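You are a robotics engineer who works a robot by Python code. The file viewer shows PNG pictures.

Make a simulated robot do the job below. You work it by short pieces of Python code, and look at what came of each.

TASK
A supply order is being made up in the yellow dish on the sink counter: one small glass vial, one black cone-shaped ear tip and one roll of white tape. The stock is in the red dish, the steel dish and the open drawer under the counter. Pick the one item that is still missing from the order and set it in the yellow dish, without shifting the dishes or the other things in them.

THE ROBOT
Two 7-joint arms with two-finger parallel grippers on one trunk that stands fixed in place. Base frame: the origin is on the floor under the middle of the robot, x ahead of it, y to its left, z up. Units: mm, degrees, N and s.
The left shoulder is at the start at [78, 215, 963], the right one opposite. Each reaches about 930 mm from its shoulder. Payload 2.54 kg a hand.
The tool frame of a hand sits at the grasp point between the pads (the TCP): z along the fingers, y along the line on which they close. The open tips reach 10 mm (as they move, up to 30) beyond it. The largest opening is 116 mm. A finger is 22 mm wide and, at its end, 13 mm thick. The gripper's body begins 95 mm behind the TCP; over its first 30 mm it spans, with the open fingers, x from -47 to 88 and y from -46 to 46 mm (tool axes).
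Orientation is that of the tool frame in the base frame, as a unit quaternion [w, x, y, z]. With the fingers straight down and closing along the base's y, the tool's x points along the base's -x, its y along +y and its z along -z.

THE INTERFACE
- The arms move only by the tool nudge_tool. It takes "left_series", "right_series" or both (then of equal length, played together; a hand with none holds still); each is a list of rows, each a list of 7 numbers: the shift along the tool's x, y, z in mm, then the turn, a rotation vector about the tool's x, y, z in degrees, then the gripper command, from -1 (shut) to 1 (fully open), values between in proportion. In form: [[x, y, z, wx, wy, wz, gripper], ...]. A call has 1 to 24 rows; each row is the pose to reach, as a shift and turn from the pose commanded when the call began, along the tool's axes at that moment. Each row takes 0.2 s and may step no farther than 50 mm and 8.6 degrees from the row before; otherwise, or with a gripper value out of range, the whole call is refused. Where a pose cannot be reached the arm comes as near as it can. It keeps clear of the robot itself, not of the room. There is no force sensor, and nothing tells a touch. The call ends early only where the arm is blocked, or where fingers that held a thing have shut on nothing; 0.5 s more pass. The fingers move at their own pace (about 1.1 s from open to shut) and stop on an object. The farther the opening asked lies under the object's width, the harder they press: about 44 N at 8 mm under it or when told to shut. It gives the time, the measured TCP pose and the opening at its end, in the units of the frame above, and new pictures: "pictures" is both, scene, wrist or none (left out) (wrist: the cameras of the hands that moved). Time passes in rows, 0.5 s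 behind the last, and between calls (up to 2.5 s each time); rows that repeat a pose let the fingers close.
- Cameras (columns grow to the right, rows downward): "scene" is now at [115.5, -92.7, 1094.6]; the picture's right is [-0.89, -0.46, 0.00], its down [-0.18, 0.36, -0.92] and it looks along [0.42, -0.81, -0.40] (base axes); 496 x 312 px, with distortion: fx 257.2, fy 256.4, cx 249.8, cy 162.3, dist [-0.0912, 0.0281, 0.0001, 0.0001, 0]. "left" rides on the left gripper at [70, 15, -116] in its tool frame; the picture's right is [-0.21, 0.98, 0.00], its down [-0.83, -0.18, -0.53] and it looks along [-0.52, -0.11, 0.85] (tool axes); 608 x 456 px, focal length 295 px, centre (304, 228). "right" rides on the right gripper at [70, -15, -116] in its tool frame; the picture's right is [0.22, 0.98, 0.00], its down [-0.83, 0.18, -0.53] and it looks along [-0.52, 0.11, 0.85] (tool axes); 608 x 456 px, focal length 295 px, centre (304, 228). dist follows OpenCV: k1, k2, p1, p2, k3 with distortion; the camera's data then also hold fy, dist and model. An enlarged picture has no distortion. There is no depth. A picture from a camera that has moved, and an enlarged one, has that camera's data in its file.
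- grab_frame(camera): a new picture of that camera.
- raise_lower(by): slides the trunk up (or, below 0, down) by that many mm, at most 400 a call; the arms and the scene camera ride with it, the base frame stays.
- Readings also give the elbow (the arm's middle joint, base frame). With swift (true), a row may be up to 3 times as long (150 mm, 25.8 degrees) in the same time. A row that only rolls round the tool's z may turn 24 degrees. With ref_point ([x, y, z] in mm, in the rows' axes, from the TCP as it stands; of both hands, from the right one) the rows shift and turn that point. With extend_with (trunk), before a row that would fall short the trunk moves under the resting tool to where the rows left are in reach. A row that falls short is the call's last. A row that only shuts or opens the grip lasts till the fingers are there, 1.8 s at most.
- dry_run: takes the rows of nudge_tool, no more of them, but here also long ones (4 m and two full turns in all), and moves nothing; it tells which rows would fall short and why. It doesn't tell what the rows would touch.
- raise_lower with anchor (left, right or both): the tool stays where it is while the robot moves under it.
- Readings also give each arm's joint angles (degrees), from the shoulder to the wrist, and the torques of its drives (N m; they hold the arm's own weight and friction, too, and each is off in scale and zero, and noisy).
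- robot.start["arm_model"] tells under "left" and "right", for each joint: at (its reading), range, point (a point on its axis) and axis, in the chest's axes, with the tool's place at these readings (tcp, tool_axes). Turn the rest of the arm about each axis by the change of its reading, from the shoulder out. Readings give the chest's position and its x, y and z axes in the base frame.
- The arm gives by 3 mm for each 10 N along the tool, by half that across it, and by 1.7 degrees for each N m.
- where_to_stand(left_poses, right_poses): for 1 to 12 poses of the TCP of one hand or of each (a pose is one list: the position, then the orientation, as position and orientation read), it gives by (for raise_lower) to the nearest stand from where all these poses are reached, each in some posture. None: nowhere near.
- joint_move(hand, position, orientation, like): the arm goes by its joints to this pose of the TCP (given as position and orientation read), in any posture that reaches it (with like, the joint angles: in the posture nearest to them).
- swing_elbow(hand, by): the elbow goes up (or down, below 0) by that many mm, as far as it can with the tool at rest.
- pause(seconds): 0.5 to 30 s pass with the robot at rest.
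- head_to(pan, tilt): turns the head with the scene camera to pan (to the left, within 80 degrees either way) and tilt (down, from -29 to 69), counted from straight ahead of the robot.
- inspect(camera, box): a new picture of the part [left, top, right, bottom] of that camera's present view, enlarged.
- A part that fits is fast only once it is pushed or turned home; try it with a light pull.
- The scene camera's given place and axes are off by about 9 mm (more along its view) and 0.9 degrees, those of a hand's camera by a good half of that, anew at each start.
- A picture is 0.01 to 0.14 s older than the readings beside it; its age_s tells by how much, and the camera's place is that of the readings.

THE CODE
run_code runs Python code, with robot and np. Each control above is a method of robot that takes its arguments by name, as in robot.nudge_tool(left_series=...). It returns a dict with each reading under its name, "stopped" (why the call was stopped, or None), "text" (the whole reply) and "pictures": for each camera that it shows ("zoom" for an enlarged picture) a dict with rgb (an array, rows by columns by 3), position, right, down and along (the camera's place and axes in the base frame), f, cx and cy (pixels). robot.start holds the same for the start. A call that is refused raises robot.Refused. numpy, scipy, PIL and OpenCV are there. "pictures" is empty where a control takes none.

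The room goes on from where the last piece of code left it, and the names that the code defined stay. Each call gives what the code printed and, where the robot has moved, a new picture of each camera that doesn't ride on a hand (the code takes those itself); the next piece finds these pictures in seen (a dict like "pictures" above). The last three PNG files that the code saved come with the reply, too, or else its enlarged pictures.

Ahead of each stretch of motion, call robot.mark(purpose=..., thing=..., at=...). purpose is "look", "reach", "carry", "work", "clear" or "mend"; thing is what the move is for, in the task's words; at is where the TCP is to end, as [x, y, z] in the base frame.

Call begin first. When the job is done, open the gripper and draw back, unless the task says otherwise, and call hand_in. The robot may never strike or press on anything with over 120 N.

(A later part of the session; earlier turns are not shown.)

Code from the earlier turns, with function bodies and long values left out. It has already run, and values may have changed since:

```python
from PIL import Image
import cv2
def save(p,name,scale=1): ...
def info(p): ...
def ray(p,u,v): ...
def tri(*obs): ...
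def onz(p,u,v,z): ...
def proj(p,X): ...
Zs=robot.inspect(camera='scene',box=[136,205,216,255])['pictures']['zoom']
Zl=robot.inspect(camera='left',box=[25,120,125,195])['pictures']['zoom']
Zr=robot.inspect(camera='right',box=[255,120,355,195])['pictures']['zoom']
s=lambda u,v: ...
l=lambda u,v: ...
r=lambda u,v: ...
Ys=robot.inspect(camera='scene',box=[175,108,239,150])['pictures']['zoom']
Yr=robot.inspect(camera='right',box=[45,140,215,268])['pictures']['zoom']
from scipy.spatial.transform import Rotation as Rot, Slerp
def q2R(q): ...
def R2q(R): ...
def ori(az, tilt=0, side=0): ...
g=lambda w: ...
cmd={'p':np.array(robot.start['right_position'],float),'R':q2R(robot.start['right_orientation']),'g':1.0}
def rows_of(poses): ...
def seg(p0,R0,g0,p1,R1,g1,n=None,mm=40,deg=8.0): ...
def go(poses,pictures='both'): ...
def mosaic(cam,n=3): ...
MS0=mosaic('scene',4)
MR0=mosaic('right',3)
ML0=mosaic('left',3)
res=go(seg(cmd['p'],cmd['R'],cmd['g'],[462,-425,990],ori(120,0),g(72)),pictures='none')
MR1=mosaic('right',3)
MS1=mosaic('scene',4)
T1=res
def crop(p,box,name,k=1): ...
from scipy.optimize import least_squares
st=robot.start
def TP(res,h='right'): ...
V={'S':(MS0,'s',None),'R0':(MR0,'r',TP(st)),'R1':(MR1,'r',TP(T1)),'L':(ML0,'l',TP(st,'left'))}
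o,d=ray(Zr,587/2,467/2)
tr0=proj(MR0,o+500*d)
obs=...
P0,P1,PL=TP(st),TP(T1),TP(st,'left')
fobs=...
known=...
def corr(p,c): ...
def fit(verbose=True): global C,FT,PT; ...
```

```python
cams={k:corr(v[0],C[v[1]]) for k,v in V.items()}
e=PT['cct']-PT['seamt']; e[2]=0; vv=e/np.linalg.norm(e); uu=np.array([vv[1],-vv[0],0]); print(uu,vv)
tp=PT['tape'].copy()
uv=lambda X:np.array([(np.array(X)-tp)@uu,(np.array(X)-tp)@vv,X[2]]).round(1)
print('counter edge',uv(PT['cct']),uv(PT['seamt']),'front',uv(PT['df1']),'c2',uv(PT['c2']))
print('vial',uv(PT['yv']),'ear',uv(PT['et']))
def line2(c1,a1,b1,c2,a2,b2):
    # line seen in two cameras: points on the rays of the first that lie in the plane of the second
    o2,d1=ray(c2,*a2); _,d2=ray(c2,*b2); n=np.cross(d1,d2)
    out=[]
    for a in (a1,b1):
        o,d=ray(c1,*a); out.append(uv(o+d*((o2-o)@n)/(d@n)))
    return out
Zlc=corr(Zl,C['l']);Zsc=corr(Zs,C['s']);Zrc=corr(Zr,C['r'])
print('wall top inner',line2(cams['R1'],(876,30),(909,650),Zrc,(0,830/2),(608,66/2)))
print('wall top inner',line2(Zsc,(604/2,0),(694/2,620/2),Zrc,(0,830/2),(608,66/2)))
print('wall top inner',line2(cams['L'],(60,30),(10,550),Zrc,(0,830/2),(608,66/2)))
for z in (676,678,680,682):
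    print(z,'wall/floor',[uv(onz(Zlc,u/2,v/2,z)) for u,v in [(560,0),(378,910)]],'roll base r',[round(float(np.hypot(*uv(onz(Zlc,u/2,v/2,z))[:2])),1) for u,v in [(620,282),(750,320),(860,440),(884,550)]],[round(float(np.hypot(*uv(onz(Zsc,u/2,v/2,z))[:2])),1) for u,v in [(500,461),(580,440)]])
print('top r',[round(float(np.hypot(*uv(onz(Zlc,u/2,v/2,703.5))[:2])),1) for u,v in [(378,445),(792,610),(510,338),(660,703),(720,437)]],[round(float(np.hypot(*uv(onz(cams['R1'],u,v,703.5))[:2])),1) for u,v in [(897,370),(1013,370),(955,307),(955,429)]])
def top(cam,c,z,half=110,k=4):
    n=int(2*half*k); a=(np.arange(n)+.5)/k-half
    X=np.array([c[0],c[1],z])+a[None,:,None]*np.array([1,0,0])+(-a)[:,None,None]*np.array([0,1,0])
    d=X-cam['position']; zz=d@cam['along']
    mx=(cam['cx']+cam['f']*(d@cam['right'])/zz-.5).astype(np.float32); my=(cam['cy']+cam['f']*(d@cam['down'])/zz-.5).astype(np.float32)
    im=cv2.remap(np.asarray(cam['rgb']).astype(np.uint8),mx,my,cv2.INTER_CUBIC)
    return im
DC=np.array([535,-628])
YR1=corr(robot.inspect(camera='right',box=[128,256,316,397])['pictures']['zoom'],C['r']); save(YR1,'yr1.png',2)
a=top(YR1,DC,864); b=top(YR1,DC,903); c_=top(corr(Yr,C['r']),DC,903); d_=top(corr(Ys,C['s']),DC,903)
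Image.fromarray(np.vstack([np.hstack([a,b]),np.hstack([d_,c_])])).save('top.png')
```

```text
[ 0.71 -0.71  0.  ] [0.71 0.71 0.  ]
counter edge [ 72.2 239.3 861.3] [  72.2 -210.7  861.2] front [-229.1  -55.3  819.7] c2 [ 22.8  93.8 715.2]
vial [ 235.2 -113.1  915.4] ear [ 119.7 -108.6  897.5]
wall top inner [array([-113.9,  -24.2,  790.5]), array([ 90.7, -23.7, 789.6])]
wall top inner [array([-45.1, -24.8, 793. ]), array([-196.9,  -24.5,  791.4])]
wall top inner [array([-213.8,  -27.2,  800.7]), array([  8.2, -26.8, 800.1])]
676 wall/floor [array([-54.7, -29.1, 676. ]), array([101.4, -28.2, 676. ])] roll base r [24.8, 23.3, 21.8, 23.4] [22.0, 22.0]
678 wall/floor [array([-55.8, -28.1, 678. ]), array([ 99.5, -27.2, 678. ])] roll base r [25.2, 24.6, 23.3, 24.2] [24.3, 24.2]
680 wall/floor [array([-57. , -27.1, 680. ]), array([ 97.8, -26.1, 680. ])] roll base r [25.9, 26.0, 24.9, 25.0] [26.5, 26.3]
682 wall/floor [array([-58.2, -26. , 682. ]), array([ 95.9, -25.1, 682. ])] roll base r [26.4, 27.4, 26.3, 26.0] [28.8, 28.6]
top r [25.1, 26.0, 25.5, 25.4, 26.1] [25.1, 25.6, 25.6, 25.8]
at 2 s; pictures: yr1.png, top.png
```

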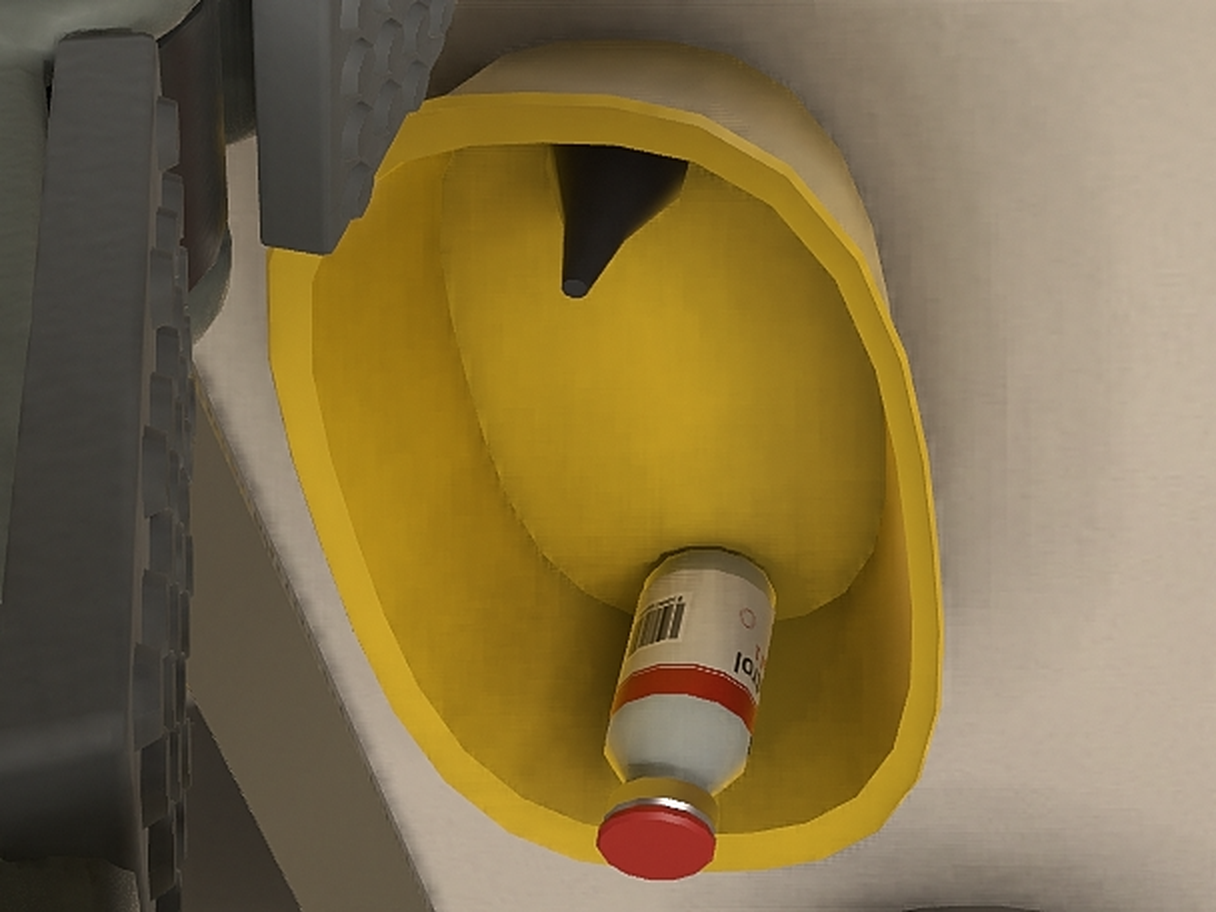

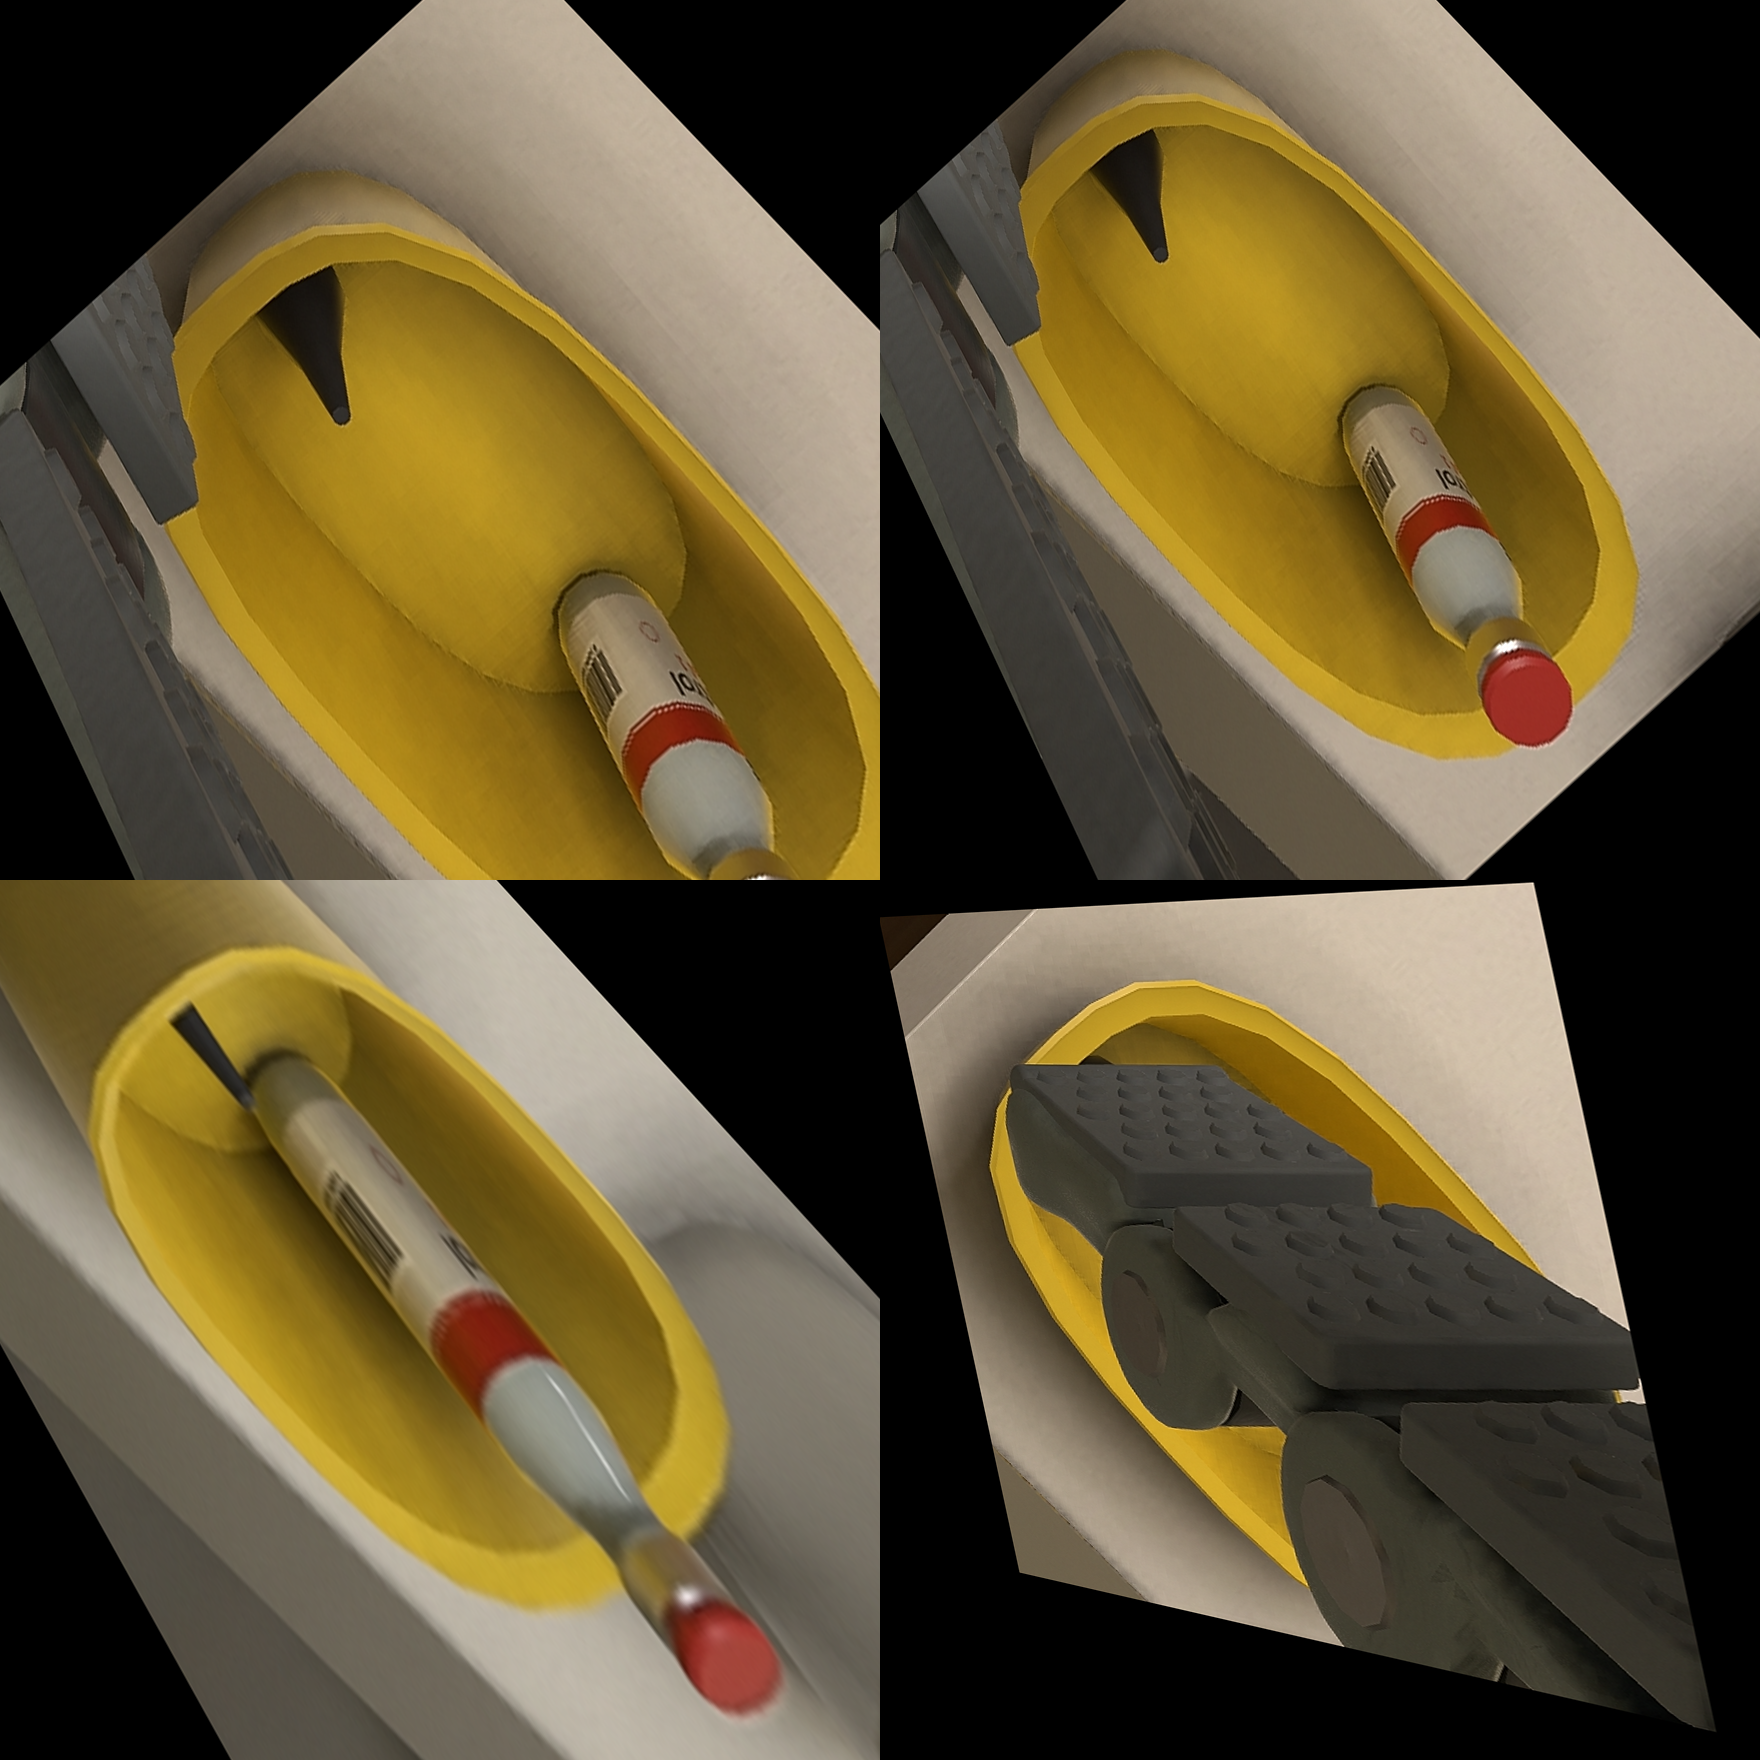

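```python
Yrc=corr(Yr,C['r']); Ysc=corr(Ys,C['s'])
floor_px=[(YR1,u/2,v/2) for u,v in [(447,170),(440,240),(449,320),(468,400),(497,480),(540,552),(585,592),(625,612),(800,617),(845,592),(874,550),(884,490),(886,430)]]+[(Ysc,u/2.5,v/2.5) for u,v in [(372,460),(405,435),(460,417),(660,402),(710,407),(770,432),(810,463)]]
rim_px=[(YR1,u/2,v/2) for u,v in [(313,280),(314,370),(340,470),(375,580),(420,690),(470,752),(540,810),(780,828),(855,797),(893,752),(911,680),(905,540),(878,385),(840,285),(770,205),(690,162),(570,143),(460,146),(390,172)]]+[(Yrc,u/2,v/2) for u,v in [(1029,420),(1030,480),(995,560),(930,620),(830,690),(705,762),(160,437),(230,372),(480,207),(610,158)]]+[(Ysc,u/2.5,v/2.5) for u,v in [(273,300),(300,243),(370,207),(640,181),(730,190),(810,222),(870,275),(915,370),(905,410),(830,460),(700,488),(520,497),(400,478),(330,440),(290,380)]]
def sup(P,c,th,a,b,n):
    d=P[...,:2]-c; x=d@[np.cos(th),np.sin(th)]; y=d@[-np.sin(th),np.cos(th)]
    s=((np.abs(x)/a)**n+(np.abs(y)/b)**n)**(1/n); return np.hypot(x,y)*(1-1/s)
def onzz(p,u,v,z):
    o,d=ray(p,u,v); return o+d*(z-o[2])/d[2]
def rs(x):
    c=x[:2];th=x[2]
    return np.r_[sup(np.array([onzz(*a,x[3]) for a in floor_px]),c,th,x[4],x[5],x[9]),sup(np.array([onzz(*a,x[6]) for a in rim_px]),c,th,x[7],x[8],x[9])]
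D=least_squares(rs,[536,-630,np.radians(-47),864,72,38,901,88,46,2.5],loss='soft_l1').x
print(D,np.degrees(D[2]),np.abs(rs(D)).max(),rs(D).std())
from scipy.spatial import cKDTree
t=np.linspace(0,2*np.pi,720)
def ring(a,b,z):
    n=D[9]; r=((np.abs(np.cos(t))/a)**n+(np.abs(np.sin(t))/b)**n)**(-1/n)
    return np.c_[D[0]+r*np.cos(t+D[2]),D[1]+r*np.sin(t+D[2]),np.full_like(t,z)]
wall=np.vstack([ring(D[4]+(D[7]-D[4])*s,D[5]+(D[8]-D[5])*s,D[3]+(D[6]-D[3])*s) for s in np.linspace(0,1,20)])
circ=lambda c,r,z:np.c_[c[0]+r*np.cos(t[::6]),c[1]+r*np.sin(t[::6]),np.full(120,z)]
vial=np.vstack([circ(PT['yv'],12.5,z) for z in np.arange(864,916,2)])
ear=np.vstack([circ(PT['et'],13-10*(z-864)/34,z) for z in np.arange(864,899,2)])
def clear(xy,az,w,zt=902):
    R=ori(az); out=[]
    for O in (wall,vial,ear):
        Q=R.inv().apply(O-np.array([*xy,zt])); Q[:,1]=np.abs(Q[:,1]); m=1e9
        for lo,hi in (([-11,w/2,-80],[11,w/2+14,30]),([-12,w/2,-80],[12,w/2+22.5,12])):
            m=min(m,np.linalg.norm(np.maximum(0,np.maximum(np.array(lo)-Q,Q-np.array(hi))),axis=1).min())
        out.append(round(m,1))
    return out
for az in (60,65,68,71,74,77,80): print(az,clear(D[:2],az,51),clear(D[:2],az,58),clear(D[:2],az,62))
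```

```text
[ 536.53 -629.8    -0.83  862.69   71.85   37.82  897.24   86.05   45.48    2.79] -47.463543239765094 1.7743476482809395 0.6297526184694902
60 [np.float64(14.8), np.float64(0.0), np.float64(3.4)] [np.float64(13.1), np.float64(0.0), np.float64(0.9)] [np.float64(12.1), np.float64(0.0), np.float64(0.1)]
65 [np.float64(11.9), np.float64(0.0), np.float64(5.7)] [np.float64(10.0), np.float64(0.0), np.float64(4.3)] [np.float64(8.9), np.float64(0.0), np.float64(3.1)]
68 [np.float64(10.1), np.float64(1.0), np.float64(7.6)] [np.float64(8.2), np.float64(0.4), np.float64(5.6)] [np.float64(7.0), np.float64(0.3), np.float64(4.6)]
71 [np.float64(8.5), np.float64(3.3), np.float64(8.8)] [np.float64(6.5), np.float64(3.0), np.float64(7.1)] [np.float64(5.3), np.float64(3.0), np.float64(6.4)]
74 [np.float64(6.9), np.float64(5.7), np.float64(10.3)] [np.float64(4.8), np.float64(5.7), np.float64(9.0)] [np.float64(3.6), np.float64(5.7), np.float64(8.4)]
77 [np.float64(5.5), np.float64(8.2), np.float64(11.9)] [np.float64(3.3), np.float64(8.2), np.float64(10.9)] [np.float64(1.9), np.float64(8.2), np.float64(10.6)]
80 [np.float64(4.1), np.float64(10.7), np.float64(13.6)] [np.float64(1.7), np.float64(10.7), np.float64(12.9)] [np.float64(0.3), np.float64(10.7), np.float64(12.8)]
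at 2 s; pictures: none, as the robot has not moved
```

```python
AZ=float(np.degrees(np.arctan2(vv[1],vv[0]))); print(AZ)
def W(u,v,z): 
    X=tp+u*uu+v*vv; X[2]=z; return X
path=seg(cmd['p'],cmd['R'],cmd['g'],W(-14,4,845),ori(AZ),g(72),n=9)+[(W(-11,3,815),ori(AZ),g(72)),(W(-6,2,785),ori(AZ),g(72)),(W(-2,1,762),ori(AZ),g(72))]
dr=robot.dry_run(right_series=rows_of(path)); print(dr['text'])
if 'every row is in reach' in dr['text']:
    robot.mark(purpose='reach',thing='roll of white tape',at=[float(a) for a in W(0,0,717).round()])
    T2=go(path,pictures='none')
    MR2=mosaic('right',3); MS2=mosaic('scene',4); ML2=mosaic('left',3)
    save(MR2,'mr2.png'); crop(MS2,(300,300,1300,1300),'ms2.png'); crop(ML2,(0,200,700,1100),'ml2.png')
```

```text
44.87673432328418
every row is in reach
clock: 5.0
left_position: [479.8, -34.4, 1050.8]
left_orientation: [0.0, 0.0, 1.0, 0.0]
left_width: 116.1
left_joint angles: [126.9, 10.9, -87.2, 74.7, 123.6, -107.6, 70.1]
left_joint torques: [14.7, 1.42, 5.56, -4.81, -0.29, 0.23, -0.27]
left_elbow: [352.8, 259.3, 1169.6]
right_position: [490.3, -424.0, 762.1]
right_orientation: [0.001, 0.924, 0.383, 0.001]
right_width: 71.7
right_joint angles: [-25.7, 131.8, 2.7, 102.7, 125.7, -58.4, 148.3]
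right_joint torques: [12.6, 8.94, 5.9, -4.45, -0.09, -0.01, -0.03]
right_elbow: [200.6, -476.2, 1162.6]
right joints allow a turn about the tool's z of: [30.0, -330.0]
trunk travel left (down, up): [-200.0, 89.0]
chest position: [47.3, 0.5, 961.6]
chest axes: [[1.0, 0.0, 0.0001], [0.0, 1.0, -0.0001], [-0.0001, 0.0001, 1.0]]
head pan, tilt: [-62.9, 23.8]
stopped None cmd [ 489.22 -423.86  762.  ] [0.   0.92 0.38 0.  ]
at 5 s; pictures: scene, mr2.png, ms2.png, ml2.png
```

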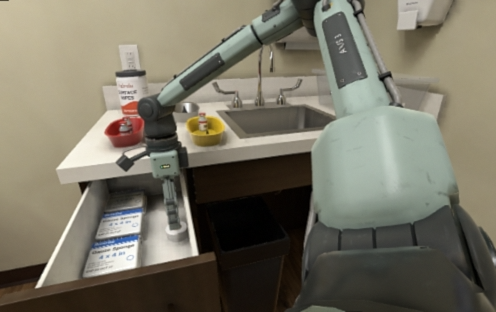

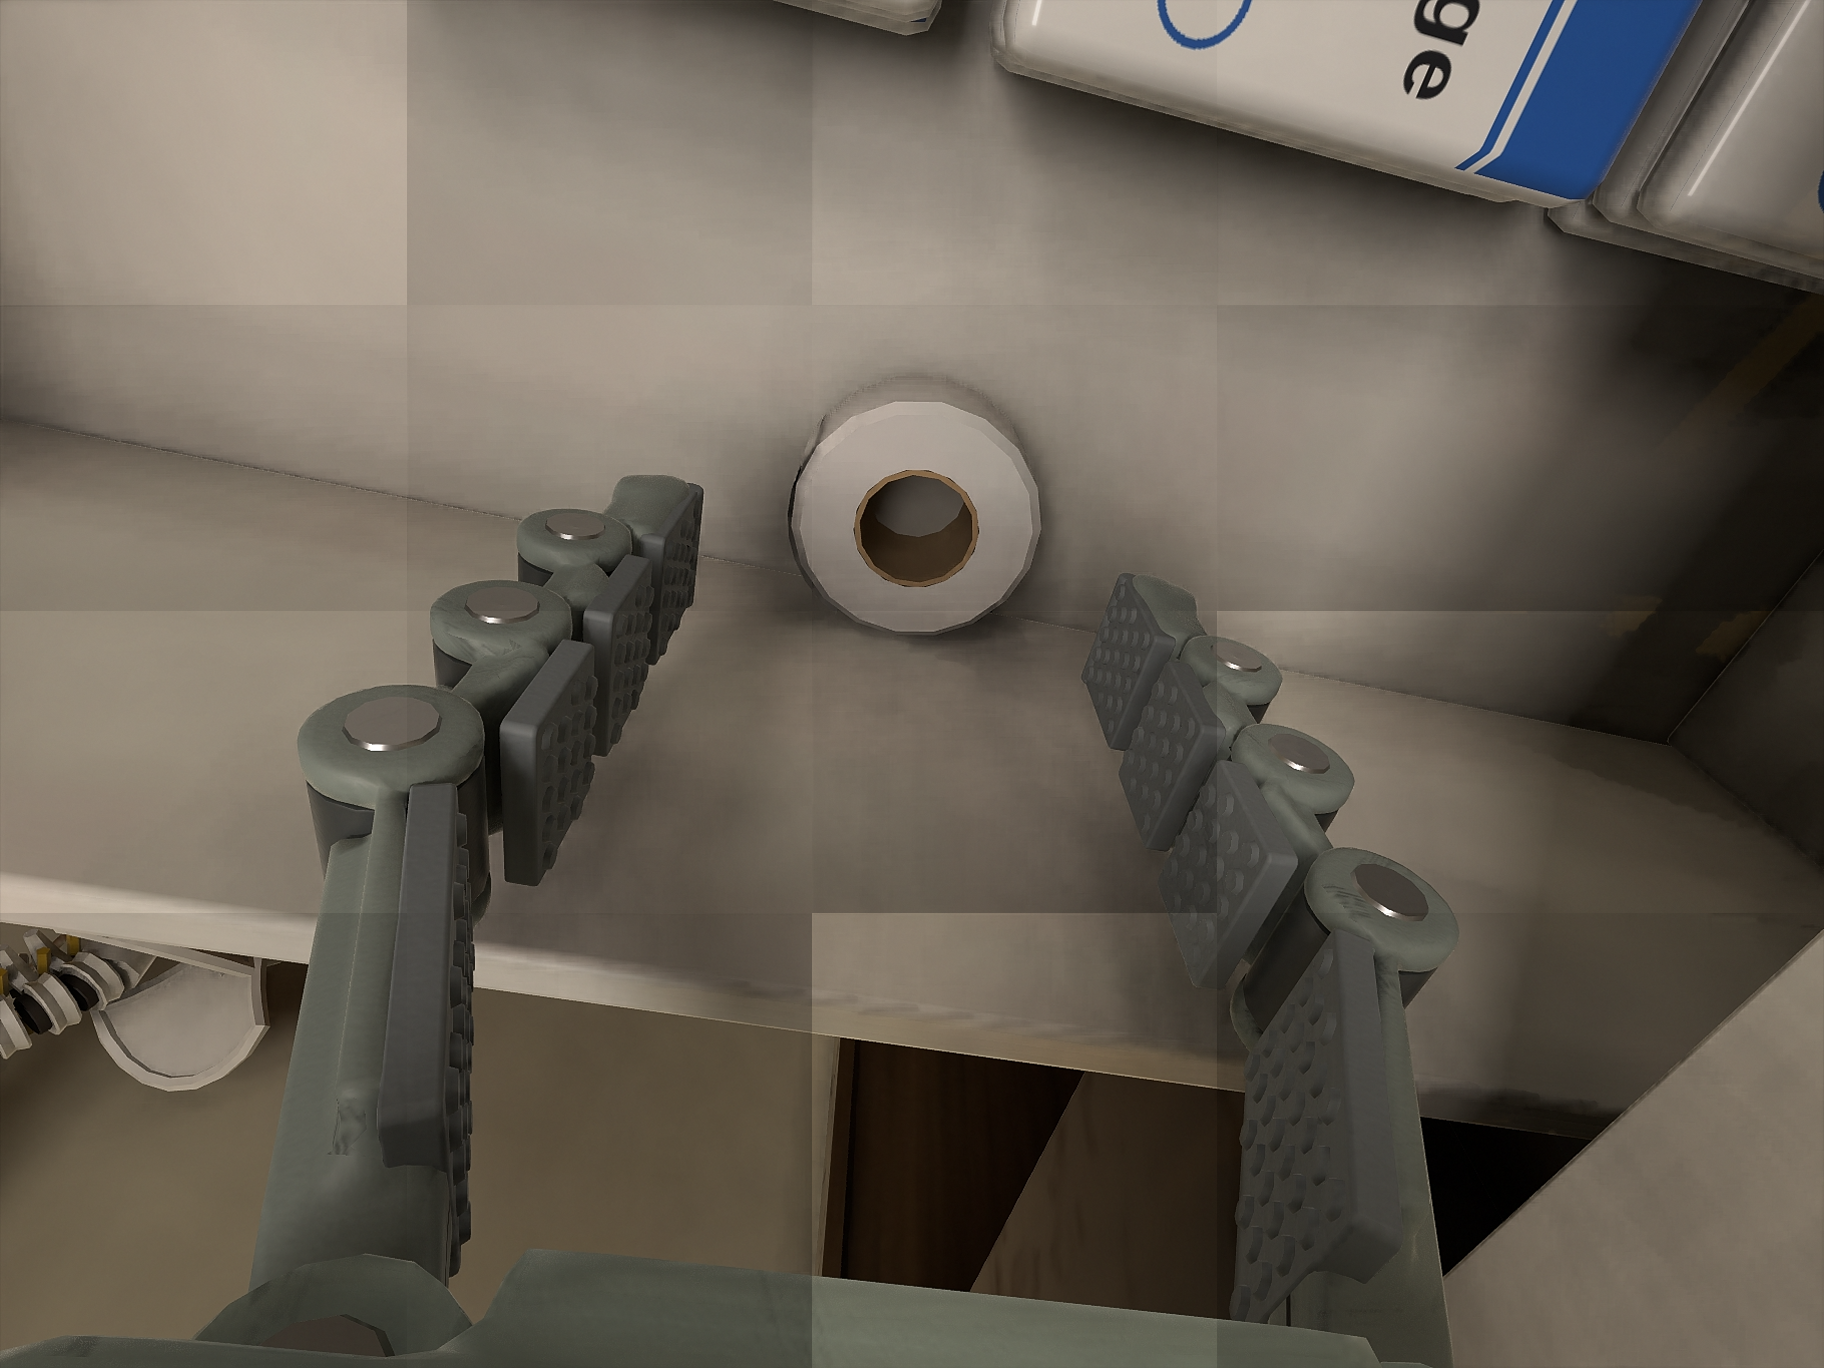

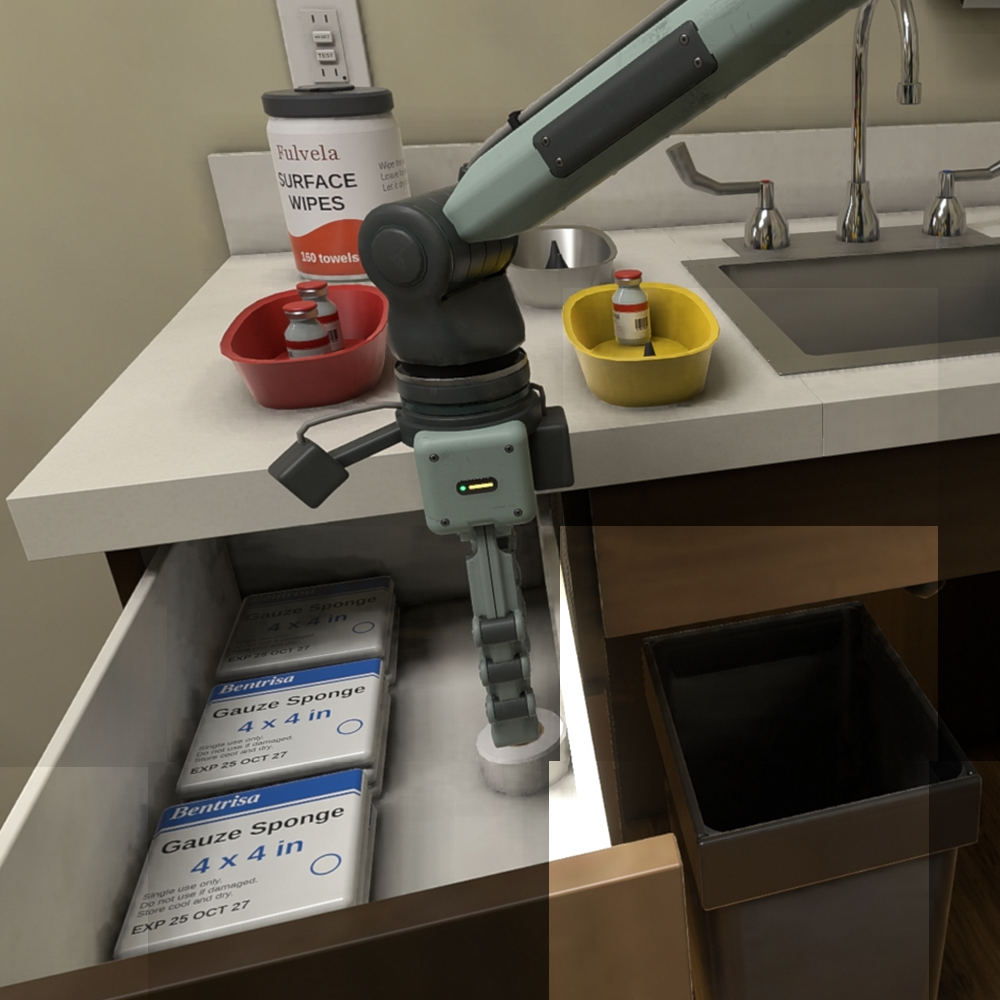

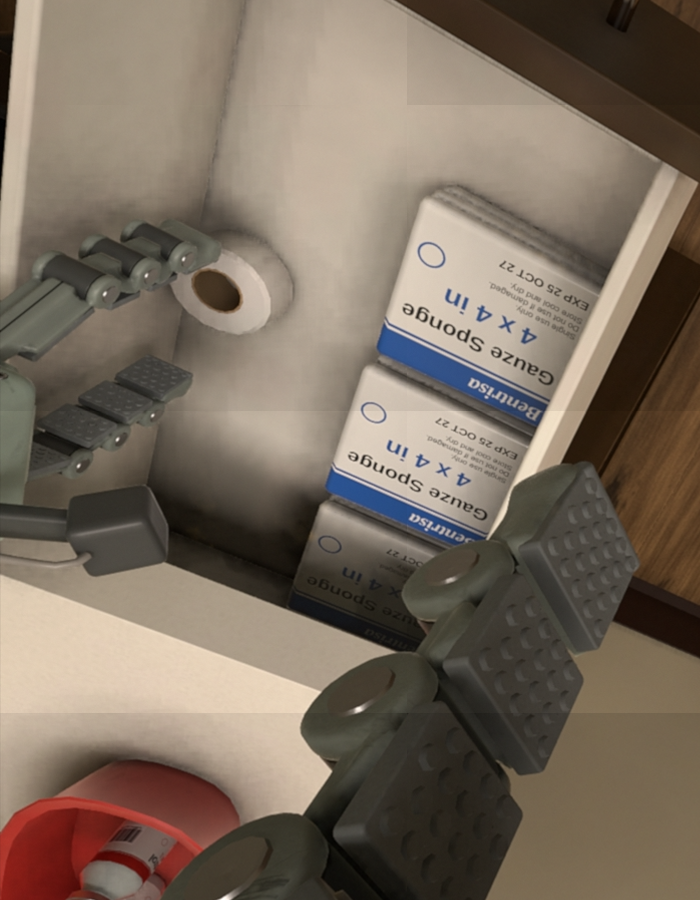

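```python
P2=TP(T2)
V.update({'R2':(MR2,'r',P2),'S2':(MS2,'s',None),'L2':(ML2,'l',None)})
print('pred',proj(corr(MR2,C['r']),PT['tape']),uv(onz(corr(MR2,C['r']),916,527,705.2)))
obs['tape']['R2']=(916,529); obs['tape']['L2']=(216,490)
fobs['a1']+=[('L2',P2,-1,(186,459)),('L2',P2,1,(154,617))]
fobs['b1']+=[('L2',P2,-1,(149,477)),('L2',P2,1,(120,641))]
fobs['c1']+=[('L2',P2,-1,(107,495)),('L2',P2,1,(80,667))]
fit()
c2=corr(MR2,C['r'])
print('tape in tool',P2[1].inv().apply(PT['tape']-P2[0]))
print('wall top inner',line2(c2,(0,880),(1600,1085),corr(MR1,C['r']),(876,30),(909,650)))
print('wall top outer',line2(c2,(0,922),(1585,1138),corr(MR1,C['r']),(836,30),(882,650)))
# finger tips in the tool frame
for (u,v),y in (((704,486),-36),((1120,575),36),((1081,680),36)):
    o,d=ray(c2,u,v); o=P2[1].inv().apply(o-P2[0]); d=P2[1].inv().apply(d); print(o+d*(y-o[1])/d[1], o+d*((10 if v<600 else -10)-o[0])/d[0])
```

```text
pred [919.08 526.81] [ -0.6  -0.2 705.2]
tape [ 489.4 -425.8  705.7] [0.9, 0.7, 0.6, 1.4, 0.4, 0.7]
c1 [ 495.3 -296.8  715.8] [0.6, 0.9, 1.5, 0.4]
c2 [ 572.2 -375.9  715.3] [0.4, 0.4, 1.3, 0.7]
c3 [ 650.4 -452.5  715.8] [0.8, 0.5]
cct [ 710.3 -308.2  861.3] [0.4, 0.5, 0.5]
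ccb [ 710.2 -308.3  824.2] [0.7, 0.5, 0.7]
seamt [ 391.4 -625.9  861.2] [1.2, 0.4]
seamb [ 391.8 -625.9  824.2] [0.8, 1.2, 1.2]
sink [ 441.3 -658.7  863.1] [1.0, 0.4]
rv1 [ 715.  -503.3  915.4] [0.7, 0.2, 0.5]
rv2 [ 757.9 -546.2  915.3] [0.6, 0.7, 0.5]
yv [ 575.7 -672.4  915.3] [0.4, 0.2]
et [ 497.4 -587.4  897.5] [0.5, 0.2]
df1 [ 288.9 -302.6  819.8] [1.0, 0.8]
df2 [ 278.1 -292.3  821. ] [1.1, 0.9]
df3 [ 480.1 -111.2  819.4] [1.0, 1.4]
base [1371.4  131.1  -16.8] [0.2, 0.3]
cab [1318.8  188.3   88. ] [0.4, 0.5]
F a0 [ 11.5  71.  -15.8] [1.9, 1.0, 2.1, 0.4, 0.6, 1.6]
F b0 [ 11.9  71.4 -40.2] [1.7, 1.4, 1.6, 0.3, 1.0, 2.0]
F c0 [ 11.7  72.3 -64.3] [1.5, 2.5, 1.5, 1.3]
F a1 [10.1 48.8  1. ] [1.1, 1.6, 2.2, 1.4, 0.7, 1.0]
F b1 [ 10.4  49.3 -23.2] [1.8, 2.6, 2.0, 0.6, 0.4, 1.1]
F c1 [ 10.3  49.8 -47.4] [1.0, 2.1, 1.4, 2.1, 0.6, 1.0]
known [3.6, 5.5, 5.2, 1.2, 4.7, 2.1, 3.7, 4.6, 4.7, 5.0]
{'s': array([ -3.05,   5.93, -19.98,  -0.69,  -0.18,   0.23]), 'r': array([ 1.44,  3.3 ,  3.94,  0.28, -0.06,  0.1 ]), 'l': array([-6.27, -2.04, -2.48, -0.18,  0.16,  0.36])}
tape in tool [-1.98  0.48 56.42]
wall top inner [array([-100. ,  -23.7,  803.7]), array([102.2, -23.4, 800.3])]
wall top outer [array([-105.5,  -34.9,  800.9]), array([106.3, -33.9, 801.3])]
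[ 13.85 -36.    16.22] [ 10.   -37.61  25.94]
[ 6.86 36.   31.86] [10.   33.28 24.03]
[-15.81  36.    31.78] [-10.    32.38  21.36]
at 5 s; pictures: none, as the robot has not moved
```

```python
pg=cmd['p']+cmd['R'].apply([-1.3,0.8,45]); Rg=cmd['R']; print(pg)
robot.mark(purpose='reach',thing='roll of white tape',at=[float(a) for a in pg.round()])
T3=go([(pg+[0,0,22],Rg,g(72)),(pg+[0,0,6],Rg,g(72)),(pg,Rg,g(72)),(pg,Rg,g(44))],pictures='none')
MR3=mosaic('right',2); save(MR3,'mr3.png')
z=robot.inspect(camera='left',box=[0,100,180,235])['pictures']['zoom']; save(z,'l3.png',1.5)
```

```text
[ 488.86 -425.35  717.  ]
clock: 7.5
left_position: [479.8, -34.5, 1050.7]
left_orientation: [0.0, 0.0, 1.0, 0.0]
left_width: 116.1
left_joint angles: [126.8, 10.9, -87.2, 74.7, 123.6, -107.6, 70.1]
left_joint torques: [15.15, 1.4, 5.53, -4.82, -0.27, 0.21, -0.27]
left_elbow: [355.1, 261.1, 1172.8]
right_position: [490.9, -424.2, 717.5]
right_orientation: [0.001, 0.924, 0.383, 0.001]
right_width: 48.0
right_joint angles: [-31.5, 131.7, 2.4, 102.9, 123.8, -52.4, 149.2]
right_joint torques: [13.07, 8.99, 5.52, -3.85, -0.03, -0.02, 0.06]
right_elbow: [217.7, -477.7, 1153.1]
right joints allow a turn about the tool's z of: [30.0, -330.0]
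trunk travel left (down, up): [-200.0, 89.0]
chest position: [47.4, 0.4, 961.8]
chest axes: [[1.0, 0.0, 0.0], [0.0, 1.0, 0.0], [0.0, 0.0, 1.0]]
head pan, tilt: [-62.9, 23.8]
stopped None cmd [ 488.86 -425.35  717.  ] [0.   0.92 0.38 0.  ]
at 8 s; pictures: scene, mr3.png, l3.png
```

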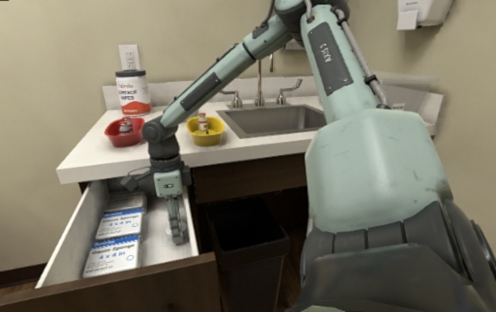

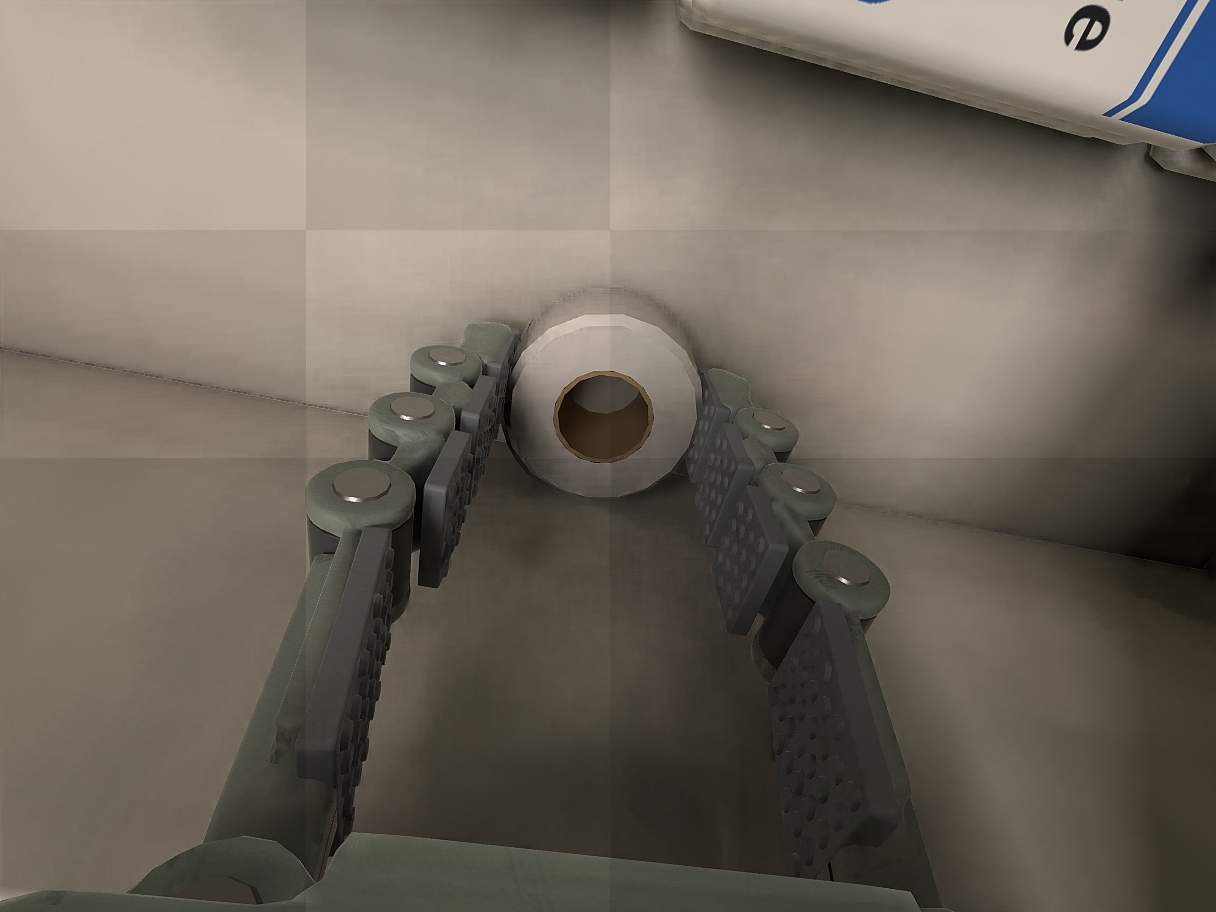

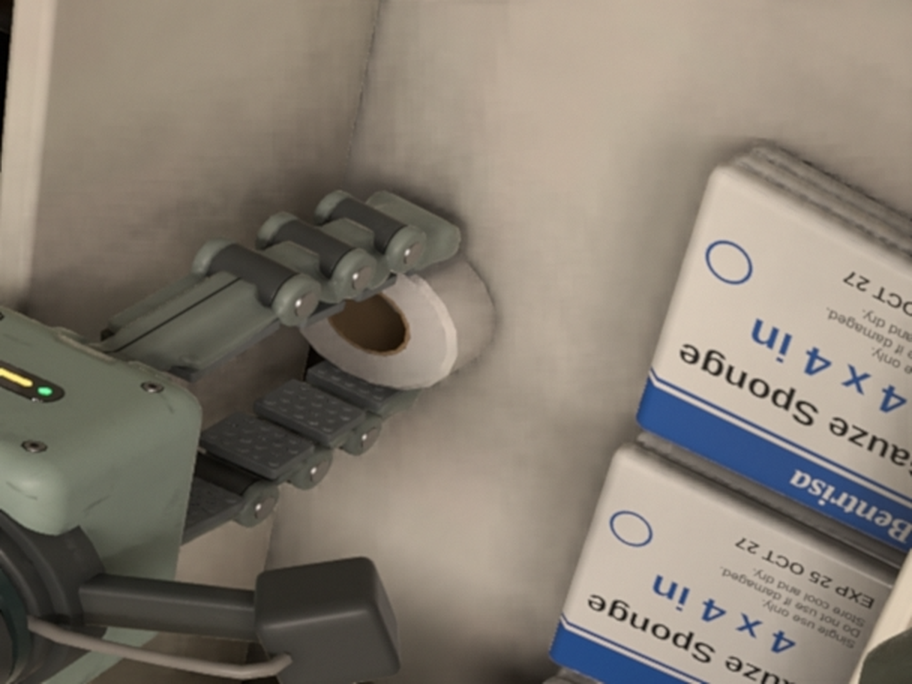

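```python
P3=TP(T3); c3=corr(MR3,C['r'])
print('tape in tool',P3[1].inv().apply(onzz(c3,604,417,705.7)-P3[0]))
ax=np.array([np.cos(D[2]),np.sin(D[2])]); place=D[:2]-1.5*ax; print(place,uv([*place,900]))
wp=[(-2,5,730,AZ),(-5,11,765,AZ),(-6,13,810,AZ),(-4,12,855,AZ+1),(4,6,900,49),(22,-8,938,54),(52,-28,966,59),(88,-52,982,64),(124,-76,986,68),(155,-96,981,71),(172,-108,971,73)]
path=[(W(u,v,z),ori(a),g(44)) for u,v,z,a in wp]+[(np.array([*place,958]),ori(73.5),g(44))]
dr=robot.dry_run(right_series=rows_of(path)); print(dr['text'])
if 'every row is in reach' in dr['text']:
    robot.mark(purpose='carry',thing='roll of white tape',at=[float(round(place[0])),float(round(place[1])),901])
    T4=go(path,pictures='none')
    MR4=mosaic('right',3); MS4=mosaic('scene',4)
    save(MR4,'mr4.png'); crop(MS4,(700,300,1200,800),'ms4.png',2)
```

```text
tape in tool [-3.34 -0.86 11.79]
[ 535.52 -628.7 ] [ 175.8 -110.7  900. ]
every row is in reach
clock: 10.4
left_position: [480.0, -34.5, 1050.7]
left_orientation: [0.0, 0.0, 1.0, 0.0]
left_width: 116.1
left_joint angles: [126.8, 10.9, -87.1, 74.7, 123.6, -107.6, 70.1]
left_joint torques: [14.7, 1.07, 5.68, -4.95, -0.27, 0.19, -0.24]
left_elbow: [355.1, 261.1, 1172.8]
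right_position: [536.1, -626.8, 959.0]
right_orientation: [0.0, 0.799, 0.601, -0.001]
right_width: 48.0
right_joint angles: [-38.1, 131.3, 19.4, 41.9, 129.6, -97.5, 81.6]
right_joint torques: [14.04, 11.89, 4.78, -5.12, 0.05, -0.08, 0.0]
right_elbow: [240.4, -471.1, 1134.8]
right joints allow a turn about the tool's z of: [100.0, -250.0]
trunk travel left (down, up): [-200.0, 89.0]
chest position: [47.5, 0.4, 961.7]
chest axes: [[1.0, 0.0, -0.0001], [0.0, 1.0, 0.0], [0.0001, 0.0, 1.0]]
head pan, tilt: [-62.9, 23.8]
stopped None cmd [ 535.52 -628.7   958.  ] [0.  0.8 0.6 0. ]
at 10 s; pictures: scene, mr4.png, ms4.png
```

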